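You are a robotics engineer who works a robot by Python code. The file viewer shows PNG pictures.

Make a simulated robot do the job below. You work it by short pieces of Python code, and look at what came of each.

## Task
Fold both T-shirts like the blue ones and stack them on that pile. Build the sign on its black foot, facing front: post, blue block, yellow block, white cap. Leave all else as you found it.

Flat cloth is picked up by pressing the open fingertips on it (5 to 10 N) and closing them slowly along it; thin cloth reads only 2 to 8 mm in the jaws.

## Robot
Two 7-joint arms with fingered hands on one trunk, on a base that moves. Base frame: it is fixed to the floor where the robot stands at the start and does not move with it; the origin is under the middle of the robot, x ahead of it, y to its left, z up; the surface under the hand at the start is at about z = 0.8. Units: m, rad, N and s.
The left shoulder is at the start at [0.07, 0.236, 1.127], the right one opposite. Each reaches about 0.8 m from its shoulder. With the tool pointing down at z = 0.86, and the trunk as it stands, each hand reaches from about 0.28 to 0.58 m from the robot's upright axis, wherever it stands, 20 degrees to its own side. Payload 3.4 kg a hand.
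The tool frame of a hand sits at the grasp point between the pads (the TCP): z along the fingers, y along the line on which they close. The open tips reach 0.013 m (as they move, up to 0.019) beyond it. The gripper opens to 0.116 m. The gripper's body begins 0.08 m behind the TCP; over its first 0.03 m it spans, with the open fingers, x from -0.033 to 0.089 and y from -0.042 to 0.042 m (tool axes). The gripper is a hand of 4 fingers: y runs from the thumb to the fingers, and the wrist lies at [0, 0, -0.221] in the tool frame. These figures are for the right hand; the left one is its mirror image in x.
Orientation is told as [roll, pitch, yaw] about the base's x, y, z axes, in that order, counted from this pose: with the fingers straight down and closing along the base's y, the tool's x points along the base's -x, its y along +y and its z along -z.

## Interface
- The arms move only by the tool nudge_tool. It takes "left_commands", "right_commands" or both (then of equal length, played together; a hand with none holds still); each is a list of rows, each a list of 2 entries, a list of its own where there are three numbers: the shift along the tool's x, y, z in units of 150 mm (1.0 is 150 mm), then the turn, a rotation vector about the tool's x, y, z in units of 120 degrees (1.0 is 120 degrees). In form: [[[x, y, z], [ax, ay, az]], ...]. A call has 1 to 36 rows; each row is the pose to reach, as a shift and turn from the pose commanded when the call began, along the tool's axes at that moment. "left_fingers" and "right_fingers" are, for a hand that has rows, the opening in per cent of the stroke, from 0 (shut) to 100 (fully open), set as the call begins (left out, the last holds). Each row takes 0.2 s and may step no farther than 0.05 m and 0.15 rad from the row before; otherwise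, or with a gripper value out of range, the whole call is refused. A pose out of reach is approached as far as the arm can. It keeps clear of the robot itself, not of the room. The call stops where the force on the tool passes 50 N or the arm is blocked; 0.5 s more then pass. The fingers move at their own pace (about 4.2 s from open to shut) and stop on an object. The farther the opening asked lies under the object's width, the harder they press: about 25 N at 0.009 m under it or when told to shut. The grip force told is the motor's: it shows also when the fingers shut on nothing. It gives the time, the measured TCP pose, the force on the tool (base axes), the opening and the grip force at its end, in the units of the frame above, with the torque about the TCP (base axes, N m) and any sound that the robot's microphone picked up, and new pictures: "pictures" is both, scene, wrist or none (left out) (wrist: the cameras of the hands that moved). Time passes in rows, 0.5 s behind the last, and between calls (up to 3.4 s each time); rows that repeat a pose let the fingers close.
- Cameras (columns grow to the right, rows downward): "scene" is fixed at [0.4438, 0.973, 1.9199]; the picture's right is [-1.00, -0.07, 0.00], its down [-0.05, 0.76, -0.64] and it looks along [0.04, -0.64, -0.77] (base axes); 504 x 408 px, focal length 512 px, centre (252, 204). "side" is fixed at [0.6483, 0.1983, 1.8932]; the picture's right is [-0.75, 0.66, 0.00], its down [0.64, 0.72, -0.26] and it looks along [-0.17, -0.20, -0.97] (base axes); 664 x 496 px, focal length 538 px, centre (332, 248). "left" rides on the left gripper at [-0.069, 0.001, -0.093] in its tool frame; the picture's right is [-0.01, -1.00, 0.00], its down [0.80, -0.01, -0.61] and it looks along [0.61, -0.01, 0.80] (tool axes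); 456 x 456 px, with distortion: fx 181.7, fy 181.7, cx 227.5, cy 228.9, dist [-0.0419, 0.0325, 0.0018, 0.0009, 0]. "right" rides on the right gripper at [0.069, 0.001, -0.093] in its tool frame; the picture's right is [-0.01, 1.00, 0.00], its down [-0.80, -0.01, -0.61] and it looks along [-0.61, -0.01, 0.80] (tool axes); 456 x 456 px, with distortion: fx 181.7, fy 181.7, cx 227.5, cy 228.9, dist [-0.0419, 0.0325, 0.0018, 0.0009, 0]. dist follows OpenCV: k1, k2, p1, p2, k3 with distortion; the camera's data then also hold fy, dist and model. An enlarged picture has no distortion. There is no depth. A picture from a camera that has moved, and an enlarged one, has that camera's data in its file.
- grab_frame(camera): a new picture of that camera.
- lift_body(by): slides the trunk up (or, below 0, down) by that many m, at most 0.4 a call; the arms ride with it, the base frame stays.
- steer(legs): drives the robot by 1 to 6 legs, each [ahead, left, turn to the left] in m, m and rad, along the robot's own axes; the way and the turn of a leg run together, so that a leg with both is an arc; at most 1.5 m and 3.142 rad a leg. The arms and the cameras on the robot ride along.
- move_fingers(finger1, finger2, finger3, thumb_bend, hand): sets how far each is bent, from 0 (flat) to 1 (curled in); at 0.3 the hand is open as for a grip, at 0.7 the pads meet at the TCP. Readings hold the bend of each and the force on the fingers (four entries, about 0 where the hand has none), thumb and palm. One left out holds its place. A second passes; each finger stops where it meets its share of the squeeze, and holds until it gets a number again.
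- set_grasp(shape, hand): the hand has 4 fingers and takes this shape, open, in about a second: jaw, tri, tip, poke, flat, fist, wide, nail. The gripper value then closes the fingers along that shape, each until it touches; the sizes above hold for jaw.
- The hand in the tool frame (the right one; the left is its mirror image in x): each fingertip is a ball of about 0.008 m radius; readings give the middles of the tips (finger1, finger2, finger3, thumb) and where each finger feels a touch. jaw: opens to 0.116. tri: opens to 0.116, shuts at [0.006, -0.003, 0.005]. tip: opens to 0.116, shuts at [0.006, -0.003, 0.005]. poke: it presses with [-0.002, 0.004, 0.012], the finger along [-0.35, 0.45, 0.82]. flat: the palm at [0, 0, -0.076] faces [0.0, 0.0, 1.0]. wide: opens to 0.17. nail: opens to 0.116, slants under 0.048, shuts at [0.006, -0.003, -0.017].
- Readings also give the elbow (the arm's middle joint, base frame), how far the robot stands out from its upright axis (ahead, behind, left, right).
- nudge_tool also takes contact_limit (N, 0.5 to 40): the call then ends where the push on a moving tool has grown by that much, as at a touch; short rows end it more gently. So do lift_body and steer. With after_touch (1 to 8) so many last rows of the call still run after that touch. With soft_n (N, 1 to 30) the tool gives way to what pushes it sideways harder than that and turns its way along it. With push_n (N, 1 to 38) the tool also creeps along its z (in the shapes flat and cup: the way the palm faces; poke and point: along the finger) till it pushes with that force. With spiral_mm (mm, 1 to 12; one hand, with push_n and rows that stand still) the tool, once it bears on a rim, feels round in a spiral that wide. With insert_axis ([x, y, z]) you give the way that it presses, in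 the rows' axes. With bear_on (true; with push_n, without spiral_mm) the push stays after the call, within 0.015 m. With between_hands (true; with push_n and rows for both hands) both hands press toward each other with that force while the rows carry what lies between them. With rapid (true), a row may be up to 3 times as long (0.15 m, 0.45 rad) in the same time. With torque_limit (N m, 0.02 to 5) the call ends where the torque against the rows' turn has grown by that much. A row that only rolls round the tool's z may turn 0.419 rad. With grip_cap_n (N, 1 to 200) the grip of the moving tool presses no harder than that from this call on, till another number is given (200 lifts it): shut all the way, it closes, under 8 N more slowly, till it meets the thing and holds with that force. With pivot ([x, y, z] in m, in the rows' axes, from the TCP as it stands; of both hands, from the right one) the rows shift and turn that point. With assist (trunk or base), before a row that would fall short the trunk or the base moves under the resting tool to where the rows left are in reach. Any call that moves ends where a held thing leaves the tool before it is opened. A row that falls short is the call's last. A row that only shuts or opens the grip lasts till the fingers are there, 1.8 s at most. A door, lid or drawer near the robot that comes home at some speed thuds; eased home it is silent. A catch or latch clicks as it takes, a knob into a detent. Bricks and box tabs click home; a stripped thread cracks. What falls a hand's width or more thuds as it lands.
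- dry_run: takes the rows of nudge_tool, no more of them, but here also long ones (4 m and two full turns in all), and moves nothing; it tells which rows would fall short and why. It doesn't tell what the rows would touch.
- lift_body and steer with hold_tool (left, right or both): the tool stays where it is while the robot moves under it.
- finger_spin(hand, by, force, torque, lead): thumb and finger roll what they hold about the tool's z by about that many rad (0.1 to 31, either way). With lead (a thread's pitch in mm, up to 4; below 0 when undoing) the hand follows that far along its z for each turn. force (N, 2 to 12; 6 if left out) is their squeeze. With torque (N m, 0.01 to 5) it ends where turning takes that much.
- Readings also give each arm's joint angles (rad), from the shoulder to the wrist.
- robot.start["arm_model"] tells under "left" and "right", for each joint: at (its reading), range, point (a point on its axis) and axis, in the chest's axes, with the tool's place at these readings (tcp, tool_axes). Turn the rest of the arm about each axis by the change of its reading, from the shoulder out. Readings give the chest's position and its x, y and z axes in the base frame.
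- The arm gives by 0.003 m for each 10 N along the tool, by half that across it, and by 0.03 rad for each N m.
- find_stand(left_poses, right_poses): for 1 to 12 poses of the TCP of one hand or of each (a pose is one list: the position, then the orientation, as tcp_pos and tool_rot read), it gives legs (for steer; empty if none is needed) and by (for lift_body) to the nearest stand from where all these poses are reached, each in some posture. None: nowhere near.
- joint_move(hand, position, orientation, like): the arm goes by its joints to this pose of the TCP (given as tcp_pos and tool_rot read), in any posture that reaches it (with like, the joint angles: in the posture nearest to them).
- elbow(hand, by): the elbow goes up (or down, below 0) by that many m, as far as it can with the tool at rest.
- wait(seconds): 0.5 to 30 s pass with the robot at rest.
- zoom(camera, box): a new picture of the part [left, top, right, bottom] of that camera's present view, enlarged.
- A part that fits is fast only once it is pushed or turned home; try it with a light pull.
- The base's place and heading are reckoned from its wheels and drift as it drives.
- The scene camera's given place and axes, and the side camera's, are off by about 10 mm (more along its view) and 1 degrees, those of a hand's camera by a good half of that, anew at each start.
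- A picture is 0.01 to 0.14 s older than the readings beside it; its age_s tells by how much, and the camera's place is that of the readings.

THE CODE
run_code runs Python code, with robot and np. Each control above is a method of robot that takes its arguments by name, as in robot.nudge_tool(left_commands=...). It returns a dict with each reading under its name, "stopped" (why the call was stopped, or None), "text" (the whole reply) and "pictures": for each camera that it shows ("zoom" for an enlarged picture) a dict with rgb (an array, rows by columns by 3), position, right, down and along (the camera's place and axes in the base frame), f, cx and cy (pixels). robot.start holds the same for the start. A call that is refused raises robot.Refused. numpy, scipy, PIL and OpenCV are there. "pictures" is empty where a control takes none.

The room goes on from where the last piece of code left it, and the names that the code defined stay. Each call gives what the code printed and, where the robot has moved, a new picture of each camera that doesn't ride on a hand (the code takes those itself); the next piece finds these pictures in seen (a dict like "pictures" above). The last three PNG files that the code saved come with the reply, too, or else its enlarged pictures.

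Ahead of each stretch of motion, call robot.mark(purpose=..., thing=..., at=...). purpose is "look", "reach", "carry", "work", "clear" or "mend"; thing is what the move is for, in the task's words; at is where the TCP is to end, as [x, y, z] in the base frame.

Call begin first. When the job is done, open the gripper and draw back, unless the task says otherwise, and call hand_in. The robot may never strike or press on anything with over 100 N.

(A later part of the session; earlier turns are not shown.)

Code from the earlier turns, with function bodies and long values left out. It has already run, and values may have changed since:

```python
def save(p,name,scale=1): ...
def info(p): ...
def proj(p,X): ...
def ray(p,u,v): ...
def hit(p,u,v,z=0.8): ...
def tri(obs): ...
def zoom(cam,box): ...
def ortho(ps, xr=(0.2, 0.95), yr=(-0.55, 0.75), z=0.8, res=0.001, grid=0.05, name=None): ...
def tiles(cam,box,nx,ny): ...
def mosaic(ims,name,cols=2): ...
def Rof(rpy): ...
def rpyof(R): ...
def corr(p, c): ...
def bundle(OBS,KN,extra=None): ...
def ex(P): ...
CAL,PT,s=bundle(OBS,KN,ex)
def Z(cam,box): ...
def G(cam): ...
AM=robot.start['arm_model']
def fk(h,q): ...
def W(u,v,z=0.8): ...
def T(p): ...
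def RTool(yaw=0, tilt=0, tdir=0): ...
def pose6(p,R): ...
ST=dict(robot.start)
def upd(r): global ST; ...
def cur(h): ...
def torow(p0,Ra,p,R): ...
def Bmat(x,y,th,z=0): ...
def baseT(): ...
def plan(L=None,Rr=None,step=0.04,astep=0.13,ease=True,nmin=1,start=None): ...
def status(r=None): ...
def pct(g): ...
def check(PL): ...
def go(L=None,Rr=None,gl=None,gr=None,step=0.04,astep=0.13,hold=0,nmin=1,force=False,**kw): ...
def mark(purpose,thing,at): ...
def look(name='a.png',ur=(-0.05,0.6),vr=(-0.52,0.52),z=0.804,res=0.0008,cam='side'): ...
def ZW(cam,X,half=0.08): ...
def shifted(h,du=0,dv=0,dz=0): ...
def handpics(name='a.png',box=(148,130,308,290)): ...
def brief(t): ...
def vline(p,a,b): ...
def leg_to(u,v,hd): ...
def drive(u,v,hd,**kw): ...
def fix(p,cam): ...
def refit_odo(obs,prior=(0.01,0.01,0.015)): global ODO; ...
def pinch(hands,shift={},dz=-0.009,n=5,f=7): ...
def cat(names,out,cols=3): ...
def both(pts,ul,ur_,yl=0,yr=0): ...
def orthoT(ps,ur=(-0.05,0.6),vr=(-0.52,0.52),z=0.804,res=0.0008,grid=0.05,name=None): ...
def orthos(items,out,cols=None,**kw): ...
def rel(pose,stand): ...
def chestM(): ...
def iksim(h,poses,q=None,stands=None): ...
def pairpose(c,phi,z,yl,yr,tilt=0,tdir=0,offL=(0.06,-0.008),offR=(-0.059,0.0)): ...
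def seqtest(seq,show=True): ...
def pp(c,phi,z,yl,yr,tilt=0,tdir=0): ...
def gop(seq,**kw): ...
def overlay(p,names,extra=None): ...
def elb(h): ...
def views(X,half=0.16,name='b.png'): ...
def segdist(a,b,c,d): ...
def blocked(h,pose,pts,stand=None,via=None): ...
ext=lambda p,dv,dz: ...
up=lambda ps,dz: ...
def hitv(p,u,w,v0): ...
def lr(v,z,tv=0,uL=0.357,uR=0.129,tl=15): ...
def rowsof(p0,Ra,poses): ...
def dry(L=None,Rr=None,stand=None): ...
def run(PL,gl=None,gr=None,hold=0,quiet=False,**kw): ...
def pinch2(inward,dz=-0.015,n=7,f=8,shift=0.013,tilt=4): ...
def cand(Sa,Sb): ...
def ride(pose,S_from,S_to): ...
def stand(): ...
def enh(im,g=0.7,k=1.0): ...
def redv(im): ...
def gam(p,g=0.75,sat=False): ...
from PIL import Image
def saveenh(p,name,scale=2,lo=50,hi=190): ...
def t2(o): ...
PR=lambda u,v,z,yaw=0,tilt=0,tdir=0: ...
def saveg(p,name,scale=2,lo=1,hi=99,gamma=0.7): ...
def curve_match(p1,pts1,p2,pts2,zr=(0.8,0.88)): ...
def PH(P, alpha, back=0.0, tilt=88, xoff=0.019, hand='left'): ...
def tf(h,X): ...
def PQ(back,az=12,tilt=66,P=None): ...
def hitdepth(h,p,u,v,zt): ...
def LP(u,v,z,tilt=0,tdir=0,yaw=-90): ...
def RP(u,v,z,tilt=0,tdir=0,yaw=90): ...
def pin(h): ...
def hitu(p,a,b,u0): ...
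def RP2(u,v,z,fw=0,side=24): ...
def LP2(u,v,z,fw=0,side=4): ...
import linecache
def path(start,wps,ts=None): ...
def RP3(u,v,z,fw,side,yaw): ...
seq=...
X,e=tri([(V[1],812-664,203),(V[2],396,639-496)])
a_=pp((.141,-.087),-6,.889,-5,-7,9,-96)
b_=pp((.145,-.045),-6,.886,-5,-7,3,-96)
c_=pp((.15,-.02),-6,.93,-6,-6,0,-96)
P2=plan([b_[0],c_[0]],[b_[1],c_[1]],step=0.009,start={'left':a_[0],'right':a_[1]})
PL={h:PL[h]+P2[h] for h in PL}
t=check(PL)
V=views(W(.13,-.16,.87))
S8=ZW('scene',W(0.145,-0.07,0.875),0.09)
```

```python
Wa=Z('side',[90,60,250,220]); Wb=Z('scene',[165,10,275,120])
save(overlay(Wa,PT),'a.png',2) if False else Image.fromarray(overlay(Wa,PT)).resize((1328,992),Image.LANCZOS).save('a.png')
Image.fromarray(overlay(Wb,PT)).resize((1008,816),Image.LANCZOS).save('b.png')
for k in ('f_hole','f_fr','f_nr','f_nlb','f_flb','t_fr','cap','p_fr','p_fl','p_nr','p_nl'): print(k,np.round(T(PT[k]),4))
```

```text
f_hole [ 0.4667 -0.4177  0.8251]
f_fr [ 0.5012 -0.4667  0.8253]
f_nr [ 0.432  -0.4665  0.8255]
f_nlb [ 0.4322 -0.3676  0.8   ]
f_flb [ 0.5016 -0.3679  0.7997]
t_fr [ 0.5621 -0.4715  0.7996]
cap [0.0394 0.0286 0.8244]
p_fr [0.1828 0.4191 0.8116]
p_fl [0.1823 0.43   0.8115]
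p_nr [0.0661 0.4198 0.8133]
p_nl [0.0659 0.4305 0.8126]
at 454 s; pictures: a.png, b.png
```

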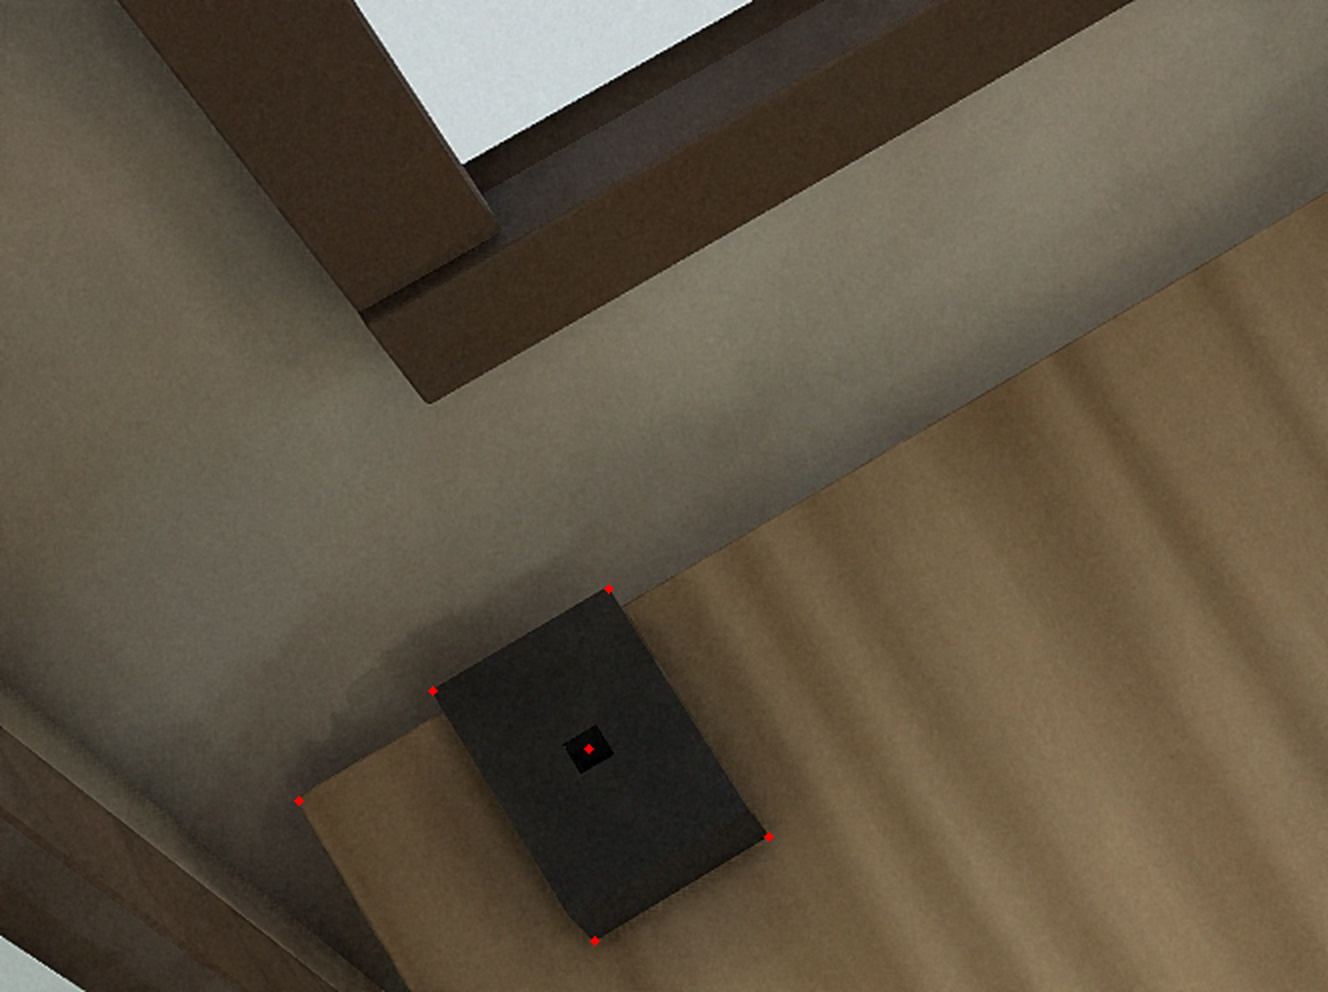

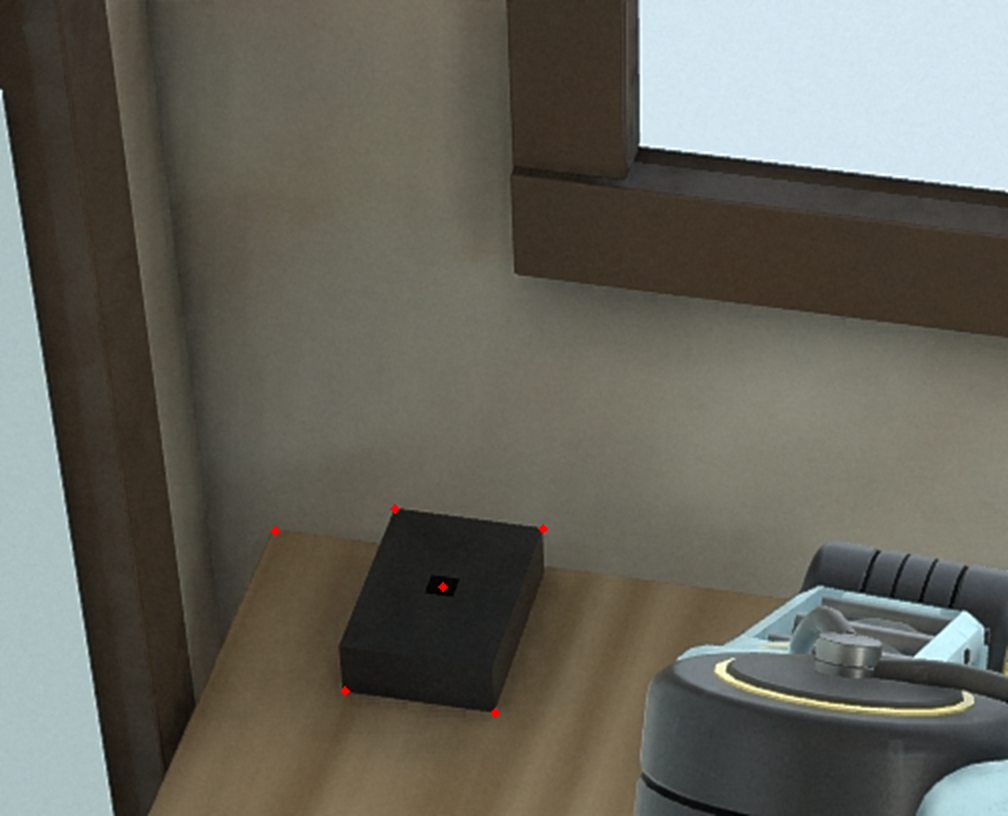

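```python
for k,o in {'frame_bot':[(Wa,429,403),(Wb,515,273)],'frame_top':[(Wa,368,322),(Wb,513,176)],'stile':[(Wa,497,236),(Wb,628,178)],'glass':[(Wa,464,165),(Wb,639,148)]}.items():
    r=t2(o); print(k,np.round(T(r[0]),3),np.round(r[1],1).tolist())
sd=G('side'); print('wall foot',[np.round(T(hit(sd,u,v,0.0)),3) for u,v in [(440,110),(420,120)]])
save(Z('side',[380,60,560,330]),'a.png',1.5)
```

```text
frame_bot [ 0.443 -0.479  0.95 ] [[-0.4, 0.4], [0.4, -0.0]]
frame_top [ 0.443 -0.482  0.996] [[-0.5, 0.5], [0.5, -0.1]]
stile [ 0.396 -0.484  0.999] [[1.2, -2.2], [-1.7, 0.6]]
glass [ 0.394 -0.511  0.998] [[-0.7, 0.9], [0.8, -0.2]]
wall foot [array([-0.532, -0.504,  0.   ]), array([-0.443, -0.513,  0.   ])]
at 454 s; pictures: a.png
```

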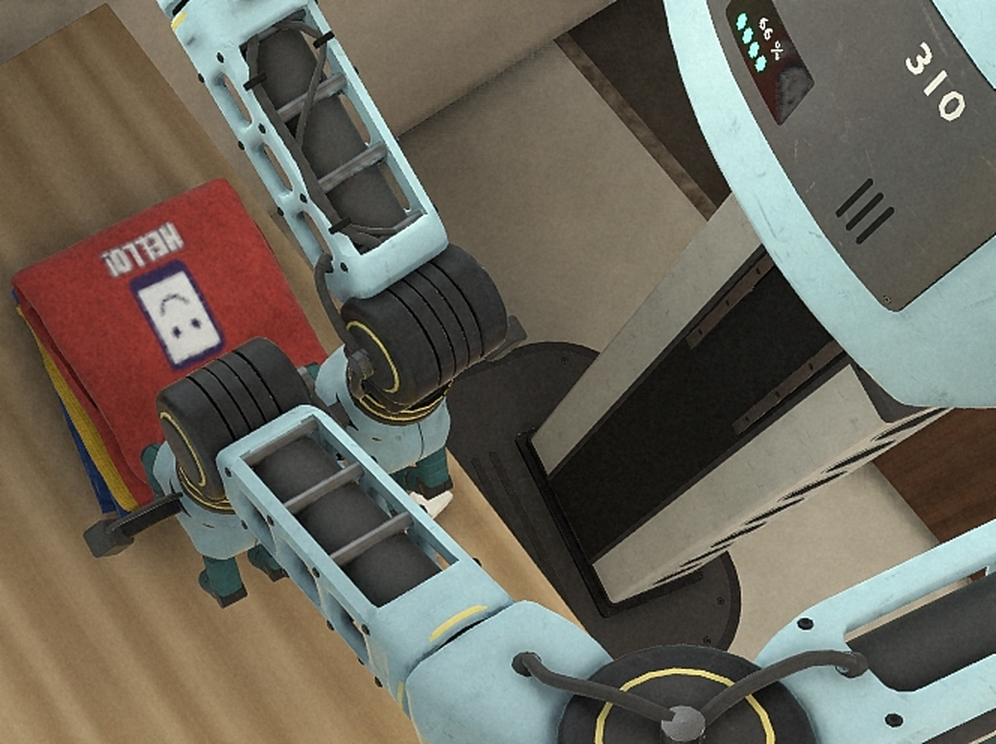

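```python
mark('reach','post',W(0.148,0.425,0.815))
r=go(L=[PR(0.22,0.12,0.98,-6),PR(0.22,0.33,1.03,-12)],Rr=[PR(0.11,0.02,0.965,-35),PR(0.15,0.07,0.985,-97)],gr=0.035,astep=0.145)
P1=ZW('side',W(0.14,-0.16,0.88),0.15); save(P1,'a.png',1.8)
P2=ZW('scene',W(0.14,-0.14,0.87),0.13); save(P2,'b.png',2)
P3=ZW('right',W(0.145,-0.09,0.88),0.12); saveenh(P3,'c.png',2,10,190)
```

```text
left T [0.2193 0.3298 1.0302] z-ax [ 0. -0. -1.] y-ax [ 0.21  0.98 -0.  ] F [0.1 0.1 0.4] gap 0.0449 grip 0.0 q [1.82, 1.57, -2.06, 2.19, -1.72, 1.36, -0.94]
right T [0.1494 0.0696 0.9854] z-ax [ 0.    0.01 -1.  ] y-ax [ 0.99 -0.12  0.  ] F [-0.9  0.2  0.3] gap 0.0349 grip 0.1 q [1.32, 0.03, -1.71, 1.65, 1.31, -1.44, 1.57]
   left joints allow a turn about the tool's z of : [1.92, -3.84]
   right joints allow a turn about the tool's z of : [1.92, -4.538]
t 458.5 base (array([-0.2019,  0.0522]), np.float64(-11.73), 1.3242)
at 459 s; pictures: scene, side, a.png, b.png, c.png
```

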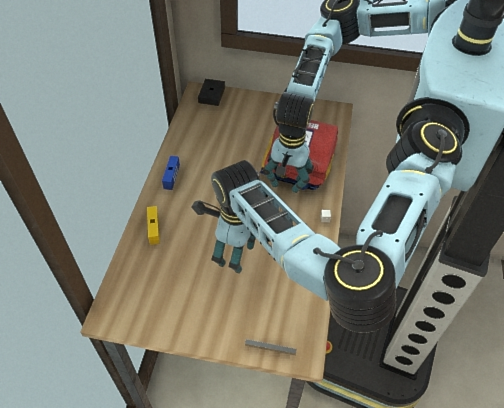

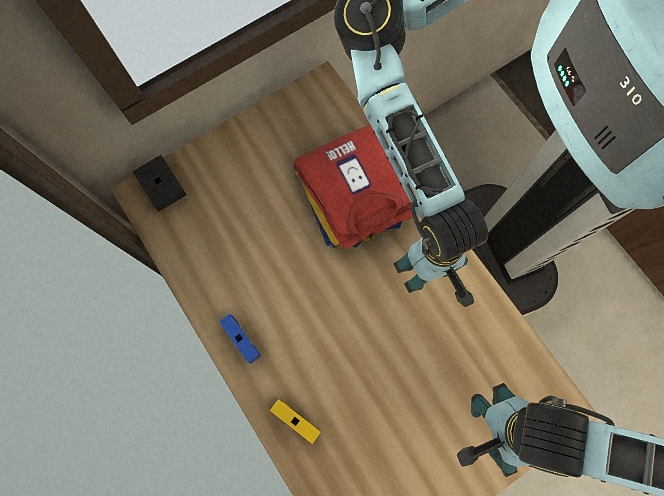

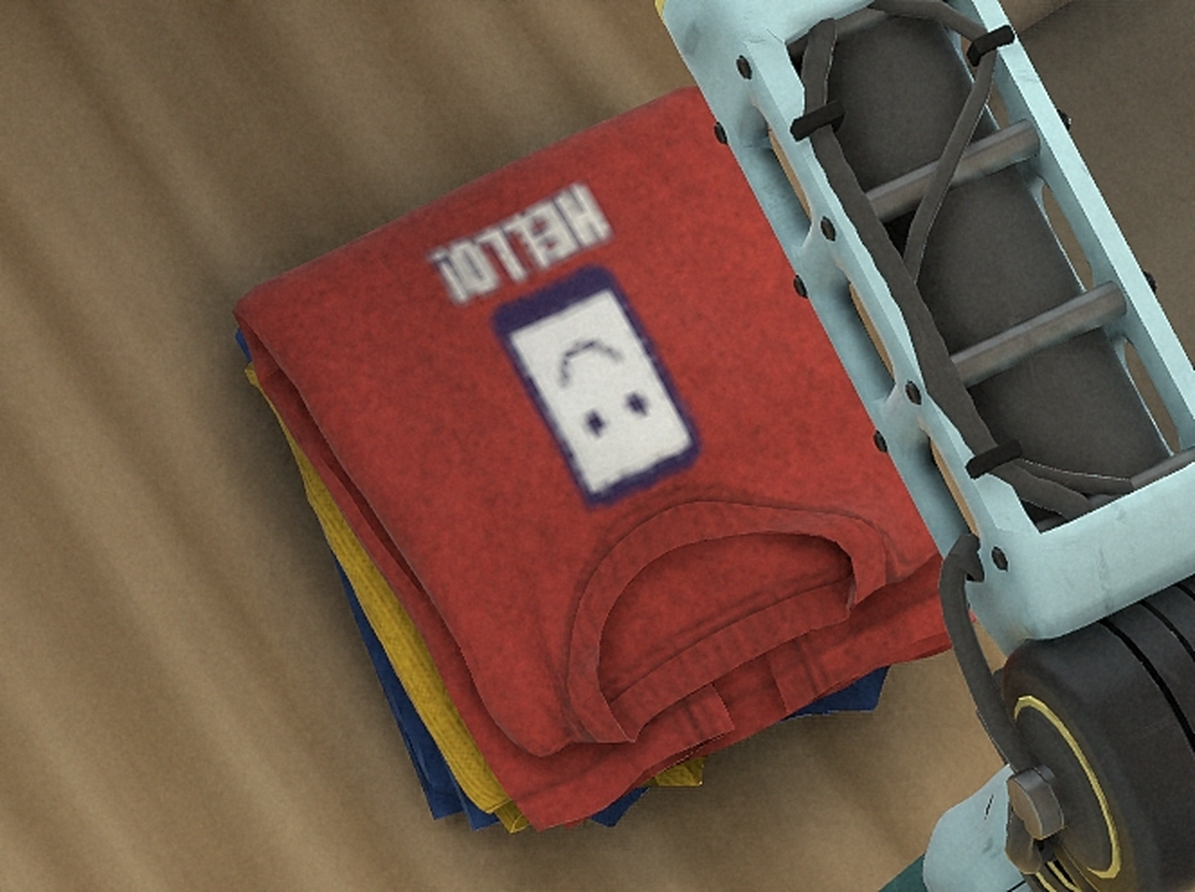

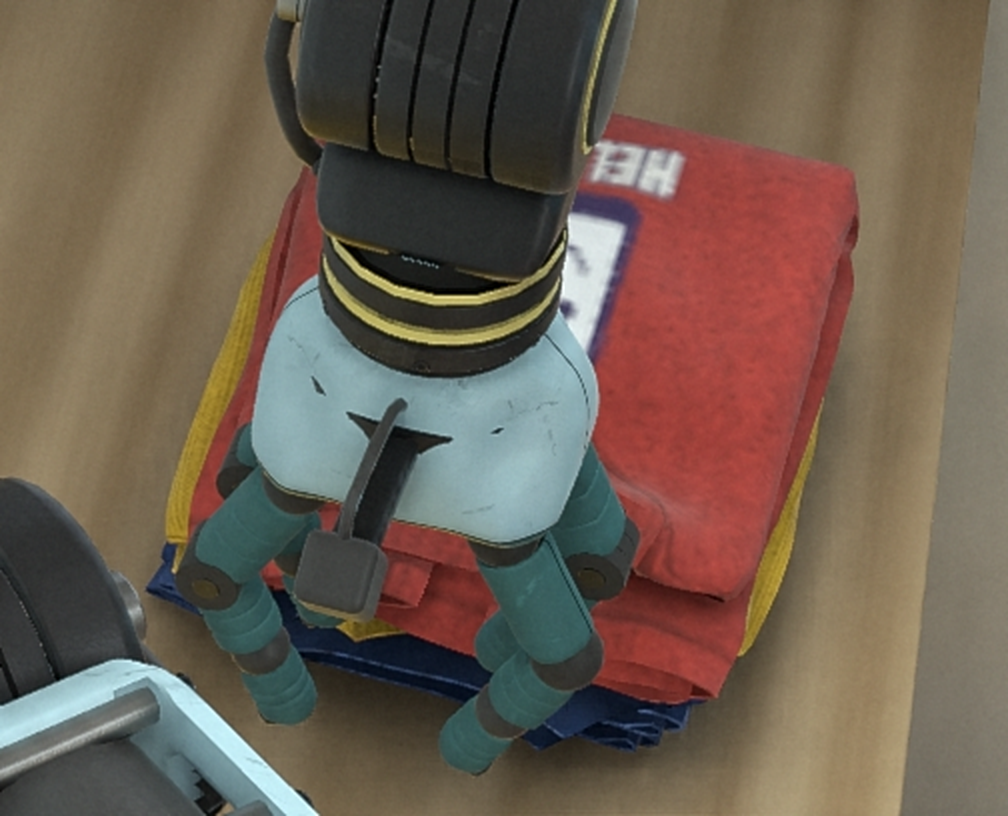

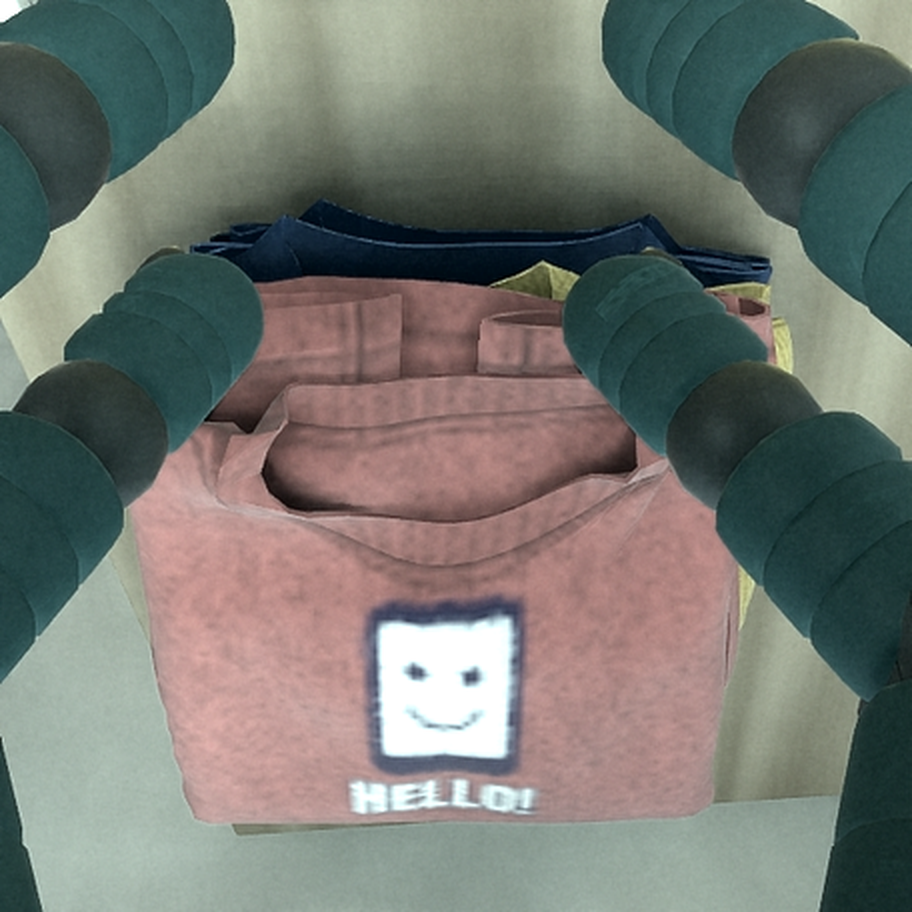

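```python
gl_=G('left'); save(gl_,'a.png',2)
def RH(u,v,z,pitch=90,az=0):  # camera on top, fingers toward az
    return (W(u,v,z),RTool(az-180,pitch,az))
Sp=(-0.27,0.44,3,1.324); Si=(-0.215,0.05,-8,1.16)
Lk=cur('left')
def rtest(poses,stands):
    q=None
    o=iksim('right',poses,stands=stands)
    for p_,x in zip(poses,o): print(np.round(T(p_[0]),3),np.round(x[0],2),'elb',np.round(x[1],2),'err %.4f'%x[2],'marg %.2f'%x[3])
ps=[PR(0.10,0.42,0.985,-100),PR(0.13,0.425,0.92,-140),PR(0.148,0.425,0.815,-180),PR(0.16,0.40,0.95,-180),RH(0.25,0.30,1.02,45),RH(0.33,0.2,1.08,90)]
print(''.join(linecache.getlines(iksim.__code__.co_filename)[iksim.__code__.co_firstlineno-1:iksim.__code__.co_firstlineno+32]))
```

```text
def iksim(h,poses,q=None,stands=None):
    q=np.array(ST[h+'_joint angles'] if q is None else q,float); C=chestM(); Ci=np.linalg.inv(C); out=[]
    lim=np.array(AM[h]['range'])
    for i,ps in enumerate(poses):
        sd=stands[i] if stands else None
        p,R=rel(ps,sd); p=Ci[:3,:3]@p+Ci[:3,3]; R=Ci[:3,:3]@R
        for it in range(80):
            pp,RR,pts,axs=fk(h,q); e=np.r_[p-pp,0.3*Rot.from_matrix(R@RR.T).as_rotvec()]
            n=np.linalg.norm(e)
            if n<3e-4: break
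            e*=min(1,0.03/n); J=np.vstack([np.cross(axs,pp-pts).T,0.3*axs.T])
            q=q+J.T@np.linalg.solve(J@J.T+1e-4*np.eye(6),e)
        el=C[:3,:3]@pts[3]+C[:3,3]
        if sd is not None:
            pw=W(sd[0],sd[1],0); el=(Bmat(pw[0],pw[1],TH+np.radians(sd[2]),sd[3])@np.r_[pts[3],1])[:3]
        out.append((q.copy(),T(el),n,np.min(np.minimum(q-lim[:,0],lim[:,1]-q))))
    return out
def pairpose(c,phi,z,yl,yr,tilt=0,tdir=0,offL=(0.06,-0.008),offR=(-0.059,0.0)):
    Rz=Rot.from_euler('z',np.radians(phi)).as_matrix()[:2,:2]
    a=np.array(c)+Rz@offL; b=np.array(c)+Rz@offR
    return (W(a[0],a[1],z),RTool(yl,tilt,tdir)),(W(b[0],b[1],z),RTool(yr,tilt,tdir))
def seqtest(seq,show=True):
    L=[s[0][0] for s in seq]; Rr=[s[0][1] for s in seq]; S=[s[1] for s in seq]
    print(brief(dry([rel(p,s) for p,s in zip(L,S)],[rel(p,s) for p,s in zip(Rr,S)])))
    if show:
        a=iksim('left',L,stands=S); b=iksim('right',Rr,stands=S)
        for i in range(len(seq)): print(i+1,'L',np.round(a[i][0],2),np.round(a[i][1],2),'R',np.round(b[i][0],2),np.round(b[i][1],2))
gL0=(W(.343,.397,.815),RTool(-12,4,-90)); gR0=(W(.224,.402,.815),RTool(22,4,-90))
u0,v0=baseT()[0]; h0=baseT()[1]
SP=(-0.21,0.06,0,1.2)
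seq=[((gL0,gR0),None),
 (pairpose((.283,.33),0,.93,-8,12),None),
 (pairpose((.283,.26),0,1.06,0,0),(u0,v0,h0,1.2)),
at 459 s; pictures: a.png
```

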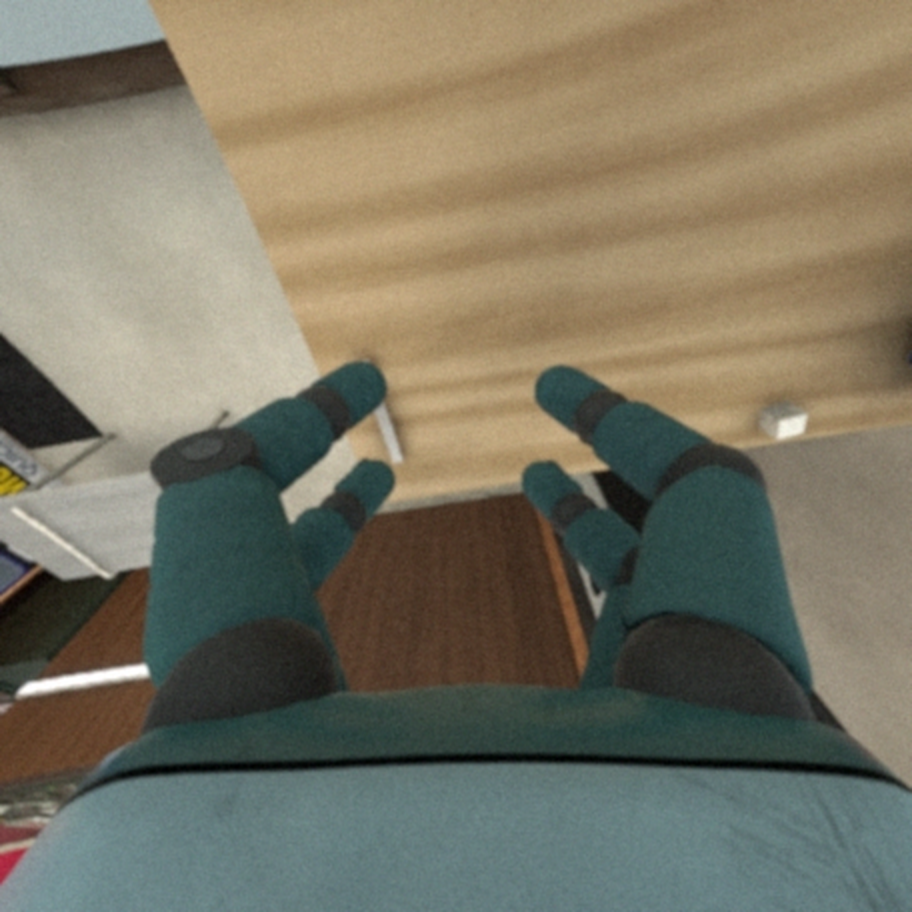

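```python
print([np.round(T(hit(gl_,u/2,v/2,0.0))[:2],2) for u,v in [(113,436),(228,412),(98,432),(150,472),(320,440)]])
Sp=(-0.27,0.43,3,1.324); Si=(-0.215,0.05,-8,1.324); Si2=(-0.215,0.05,-8,1.17)
ps=[PR(0.10,0.42,0.985,-100),PR(0.13,0.425,0.92,-140),PR(0.148,0.425,0.815,-180),PR(0.17,0.39,0.92,-180),RH(0.27,0.25,1.02,45),RH(0.37,0.12,1.06,90),RH(0.39,-0.31,1.06,90),RH(0.455,-0.40,1.06,90),RH(0.462,-0.41,0.91,90),RH(0.462,-0.418,0.882,90)]
sts=[Sp]*6+[Si,Si,Si2,Si2]
rtest(ps,sts)
print(brief(dry(None,[rel(p_,s_) for p_,s_ in zip(ps,sts)])))
print(AM['right']['range'])
```

```text
[array([-0.19,  1.69]), array([-0.19,  1.22]), array([-0.17,  1.73]), array([-0.37,  1.68]), array([-0.36,  0.95])]
[0.1   0.42  0.985] [ 1.34  0.44 -1.71  1.9   1.29 -1.42  1.72] elb [0.07 0.12 1.26] err 0.0000 marg 0.59
[0.13  0.425 0.92 ] [ 1.19  0.37 -1.71  1.66  1.18 -1.34  2.29] elb [0.06 0.14 1.22] err 0.0000 marg 0.67
[0.148 0.425 0.815] [ 0.97  0.24 -1.7   1.28  1.05 -1.17  2.81] elb [0.03 0.17 1.17] err 0.0000 marg 0.20
[0.17 0.39 0.92] [ 1.14  0.44 -1.61  1.58  1.17 -1.36  2.81] elb [0.05 0.12 1.22] err 0.0000 marg 0.19
[0.27 0.25 1.02] [ 1.21  1.01 -1.67  2.09  0.38 -1.12  3.05] elb [-0.02 -0.01  1.26] err 0.0003 marg -0.05
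[0.37 0.12 1.06] [ 0.94  1.09 -1.62  1.64 -0.93 -0.88  3.92] elb [-0.06 -0.03  1.23] err 0.0001 marg -0.92
[ 0.39 -0.31  1.06] [ 0.98  0.97 -1.63  1.55 -1.06 -0.75  4.  ] elb [-0.06 -0.42  1.22] err 0.0001 marg -0.99
[ 0.455 -0.4    1.06 ] [ 1.07  0.81 -1.65  1.   -1.48 -0.56  4.57] elb [-0.03 -0.4   1.22] err 0.0001 marg -1.57
[ 0.462 -0.41   0.91 ] [ 1.09  0.78 -1.67  0.93 -1.53 -0.55  4.66] elb [-0.02 -0.39  1.07] err 0.0000 marg -1.66
[ 0.462 -0.418  0.882] [ 1.06  0.69 -1.72  0.75 -1.63 -0.62  4.82] elb [-0.01 -0.37  1.05] err 0.0002 marg -1.82
every row is in reach
[[-1.15192, 2.96706], [-0.40143, 2.56563], [-2.56563, 2.56563], [0.03491, 2.51327], [-2.86234, 2.86234], [-2.00713, 2.00713], [-3.00197, 3.00197]]
at 459 s; pictures: scene, side
```

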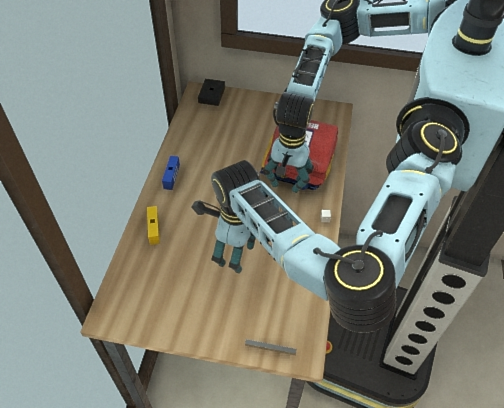

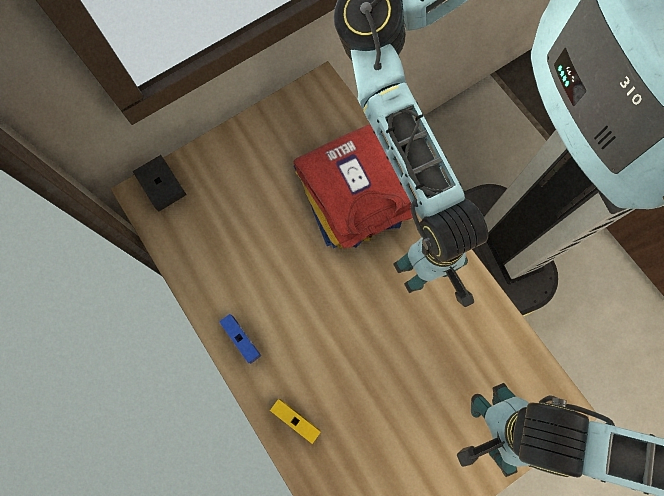

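```python
r=drive(-0.27,0.43,3)
r=go(Rr=[PR(0.125,0.435,0.93,-135),PR(0.148,0.425,0.862,-180)],gr=0.035,astep=0.145)
K=Z('right',[128,60,328,330]); Image.fromarray(overlay(K,PT)).resize((912,912)).save('a.png')
save(ZW('side',W(0.125,0.425,0.81),0.09),'b.png',1.5)
```

```text
leg [-0.097  0.373  0.257]
left T [0.0727 0.8026 1.0311] z-ax [ 0.  0. -1.] y-ax [-0.04  1.    0.  ] F [-0.4 -0.4  0.3] gap 0.0449 grip 0.1 q [1.82, 1.57, -2.06, 2.19, -1.72, 1.37, -0.93]
right T [0.069  0.5333 0.9855] z-ax [ 0.    0.01 -1.  ] y-ax [0.99 0.13 0.  ] F [-0.   0.2 -0.3] gap 0.0349 grip 0.1 q [1.32, 0.04, -1.71, 1.65, 1.31, -1.44, 1.57]
t 461.4 base (array([-0.2666,  0.4321]), np.float64(2.37), 1.3243)
left T [0.0723 0.8051 1.0302] z-ax [ 0. -0. -1.] y-ax [-0.04  1.   -0.  ] F [-1.2  0.   0. ] gap 0.0449 grip 0.1 q [1.82, 1.57, -2.06, 2.19, -1.72, 1.37, -0.94]
right T [0.1475 0.4264 0.862 ] z-ax [-0.   -0.01 -1.  ] y-ax [ 0. -1.  0.] F [-0.7 -0.3  0.1] gap 0.0349 grip 0.1 q [1.03, 0.3, -1.66, 1.45, 1.07, -1.29, 2.86]
   right joints allow a turn about the tool's z of : [0.175, -5.934]
t 464.6 base (array([-0.2666,  0.4322]), np.float64(2.37), 1.324)
at 465 s; pictures: scene, side, a.png, b.png
```

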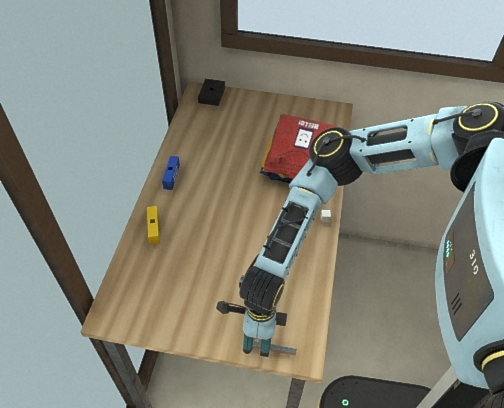

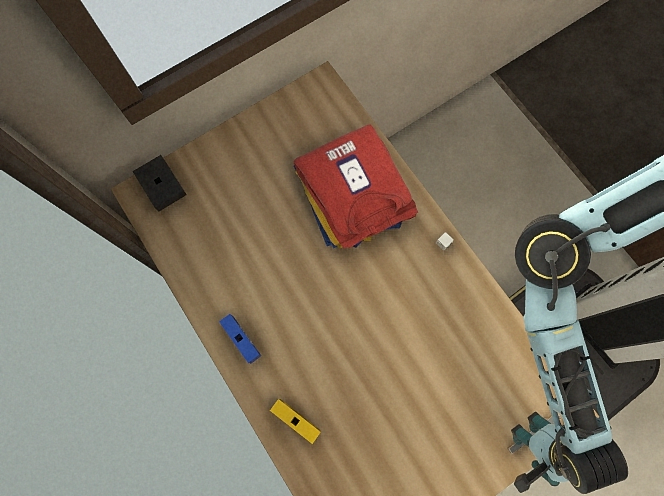

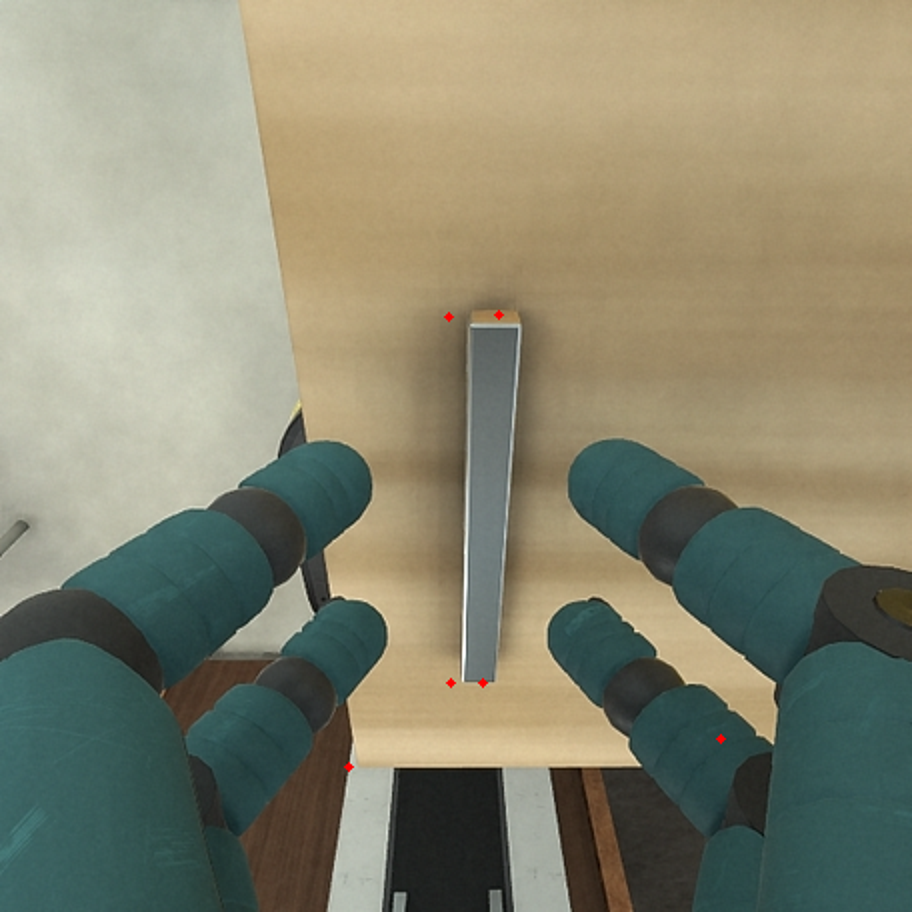

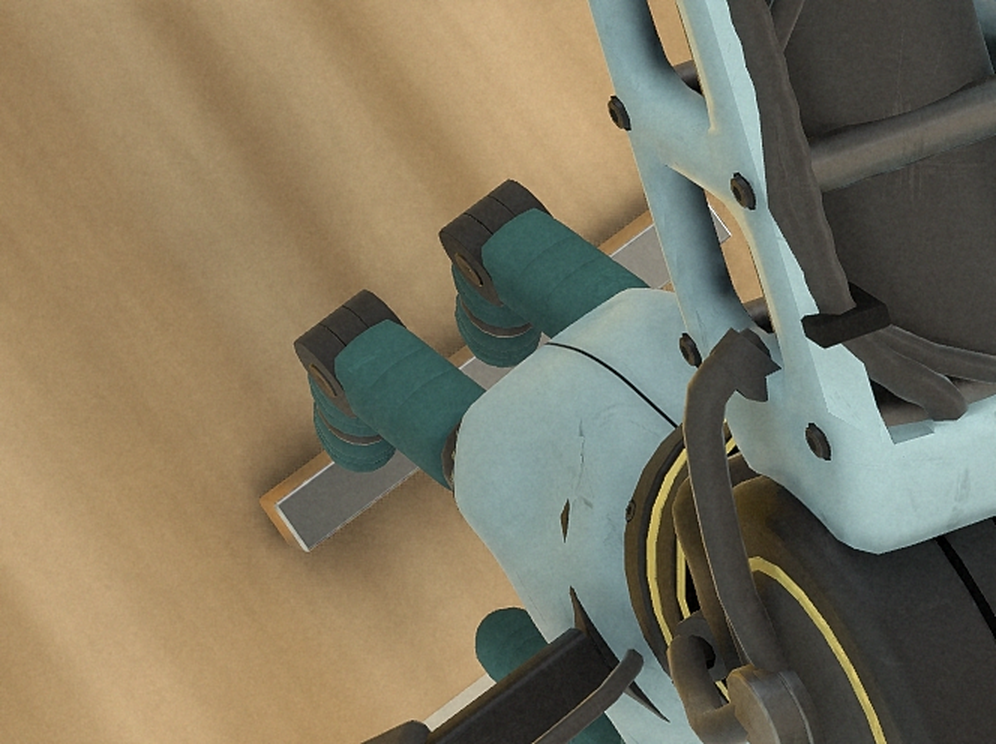

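```python
status()
g=G('right'); save(g,'r.png',2)
save(K,'K.png',2)
s=G('side'); save(s,'side.png',2)
print({k:np.round(T(v),4).tolist() for k,v in PT.items()})
```

```text
left T [0.0723 0.8051 1.0302] z-ax [ 0. -0. -1.] y-ax [-0.04  1.   -0.  ] F [-1.2  0.   0. ] gap 0.0449 grip 0.1 q [1.82, 1.57, -2.06, 2.19, -1.72, 1.37, -0.94]
right T [0.1475 0.4264 0.862 ] z-ax [-0.   -0.01 -1.  ] y-ax [ 0. -1.  0.] F [-0.7 -0.3  0.1] gap 0.0349 grip 0.1 q [1.03, 0.3, -1.66, 1.45, 1.07, -1.29, 2.86]
t 464.6 base (array([-0.2666,  0.4322]), np.float64(2.37), 1.324)
{'f_fr': [0.5012, -0.4667, 0.8253], 'f_nr': [0.432, -0.4665, 0.8255], 'f_nlb': [0.4322, -0.3676, 0.8], 'f_flb': [0.5016, -0.3679, 0.7997], 'f_hole': [0.4667, -0.4177, 0.8251], 't_fr': [0.5621, -0.4715, 0.7996], 'b_fr': [0.5101, -0.0845, 0.835], 'b_nr': [0.4843, -0.0862, 0.8353], 'b_fl': [0.5043, 0.0142, 0.8349], 'b_nlb': [0.479, 0.013, 0.7996], 'b_hole': [0.4946, -0.0358, 0.8355], 'hem_f': [0.4466, -0.0108, 0.8025], 'hem_n': [0.1166, -0.0092, 0.8046], 'y_fr': [0.5161, 0.1123, 0.8357], 'y_nr': [0.4917, 0.1037, 0.8356], 'y_fl': [0.4823, 0.2062, 0.8362], 'y_nl': [0.4579, 0.1973, 0.8352], 'y_hole': [0.4868, 0.1549, 0.8358], 'p_fr': [0.1828, 0.4191, 0.8116], 'p_fl': [0.1823, 0.43, 0.8115], 'p_nr': [0.0661, 0.4198, 0.8133], 'p_nl': [0.0659, 0.4305, 0.8126], 'cap': [0.0394, 0.0286, 0.8244], 'pit_n': [0.114, 0.2508, 0.8015], 'sl_n1': [0.0792, 0.2359, 0.8054], 'sl_n2': [0.0233, 0.3257, 0.8049], 't_nl': [-0.0004, 0.4736, 0.7998]}
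at 465 s; pictures: r.png, K.png, side.png
```

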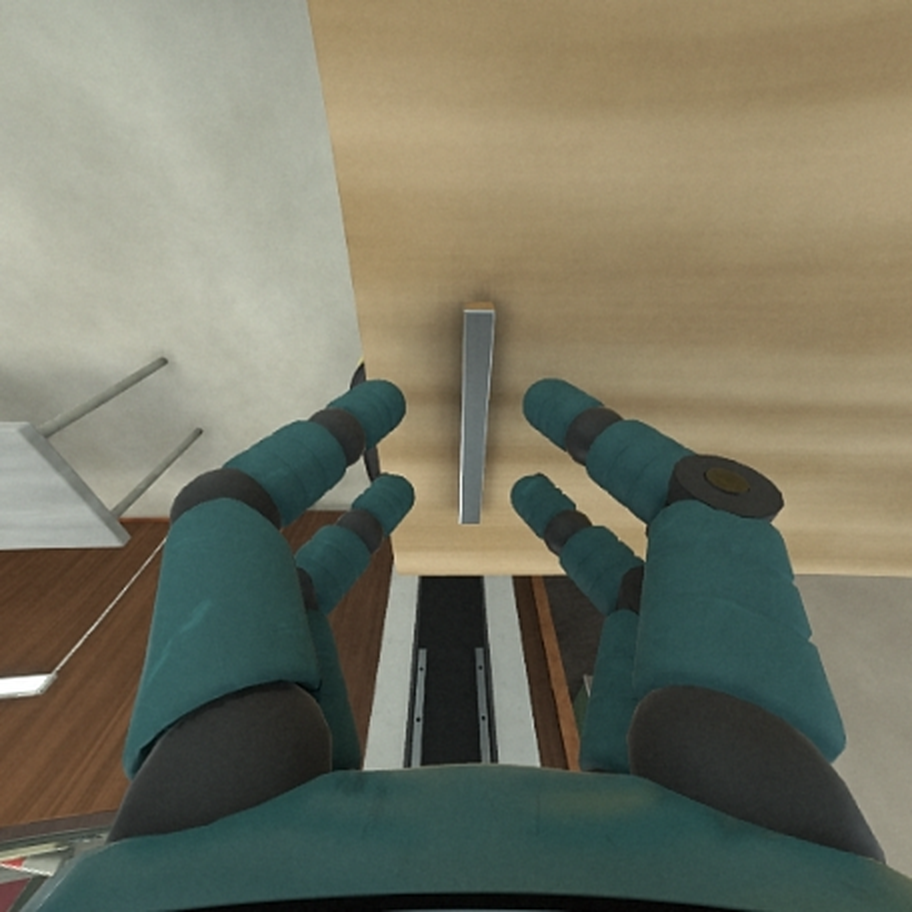

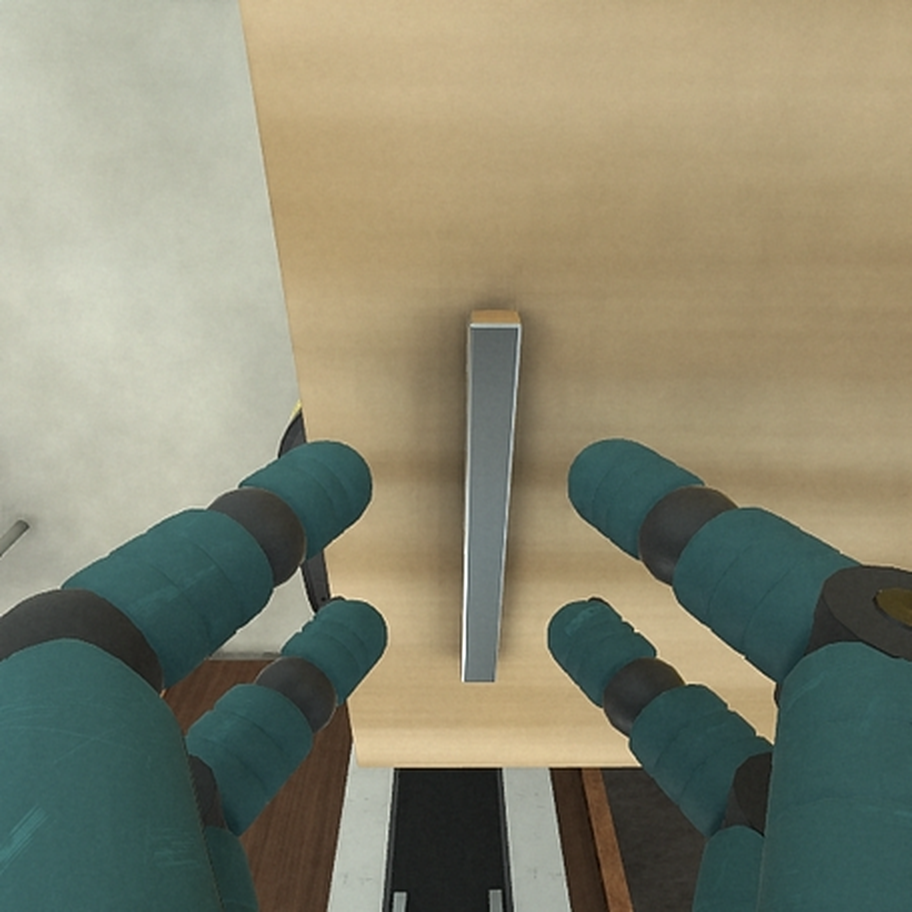

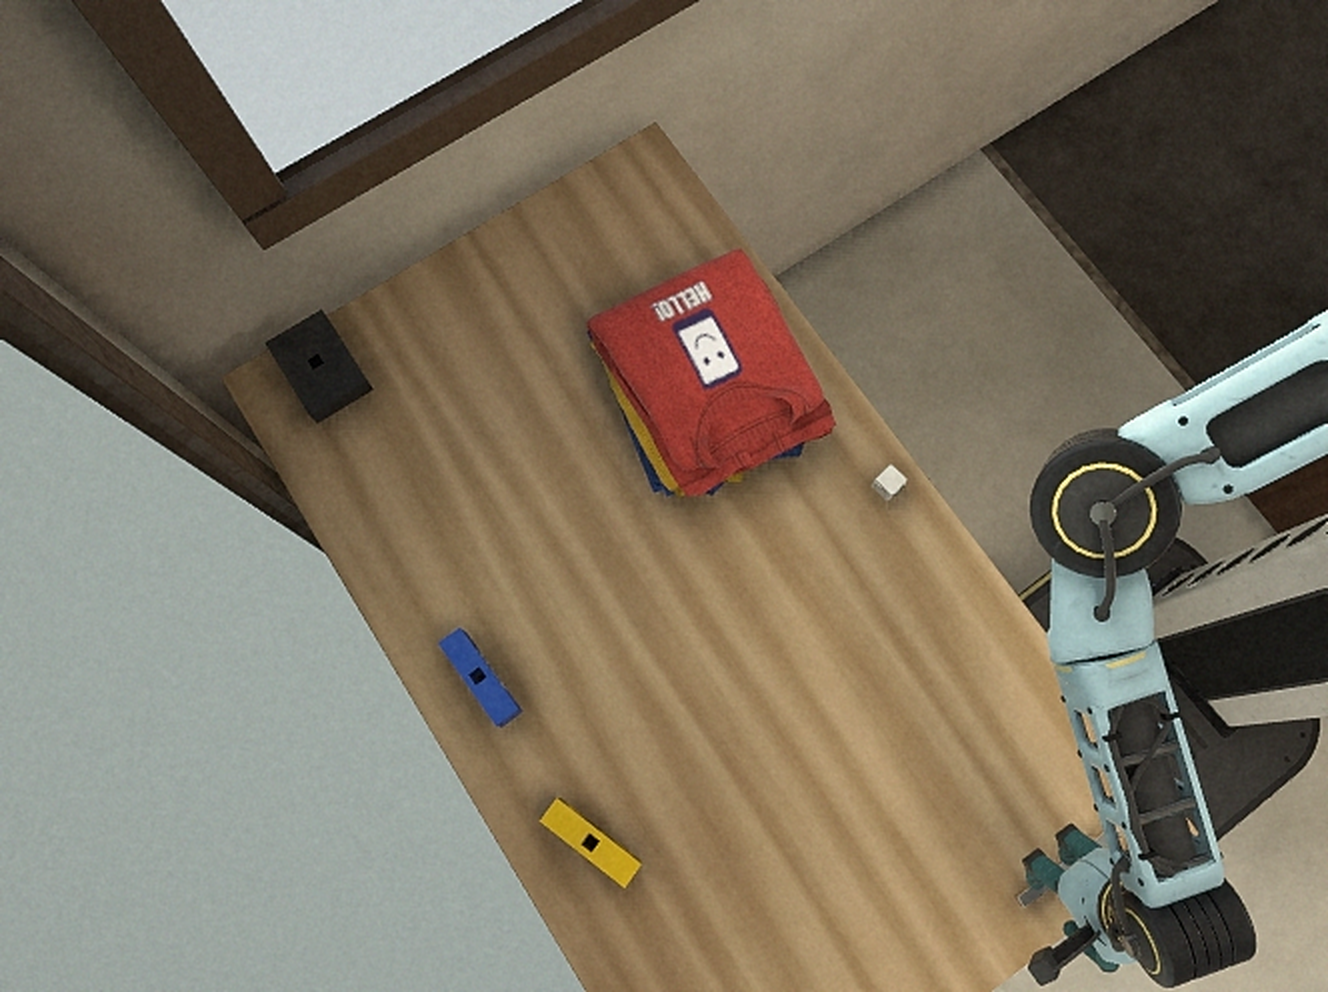

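```python
K2=Z('right',[198,130,278,210]); K3=Z('right',[198,200,278,280])
mosaic([K2['rgb'],K3['rgb']],'a.png',2)
save(K2,'K2.png',2); save(K3,'K3.png',2)
for (a,b) in [(235,162.5),(260.5,162.5),(231.5,341),(247.5,341)]:
    print(np.round(T(hit(K,a,b,0.811)),4))
for k in ST:
    if 'right' in k: print(k,ST[k])
```

```text
[0.1802 0.4253 0.811 ]
[0.1802 0.4139 0.811 ]
[0.0636 0.4263 0.811 ]
[0.0634 0.4154 0.811 ]
right_tcp_pos [0.4491, 0.4908, 0.862]
right_tool_rot [0.005, -0.004, 2.978]
right_wrist_force [-0.7, -0.2, 0.1]
right_wrist_torque [0.03, -0.1, 0.01]
right_finger_gap 0.0349
right_grip_force 0.1
right_shape jaw
right_bend [0.58, 0.58, 0.58, 0.58]
right_finger forces [0.0, 0.0, 0.0, 0.1, 0.0, 0.1]
right_fingertips [[0.0181, 0.0255, 0.0046], [-0.0182, 0.0244, 0.0037], [-0.0192, -0.0253, 0.0051], [0.0182, -0.0255, 0.0039]]
right_joint angles [1.033, 0.298, -1.662, 1.45, 1.073, -1.286, 2.861]
right_elbow [0.301, 0.242, 1.184]
right joints allow a turn about the tool's z of [0.175, -5.934]
right_mean force [0.35, -1.74, 5.4]
right_touch [[0.018, 0.0113, 0.0132], None, None, None]
at 465 s; pictures: a.png, K2.png, K3.png
```

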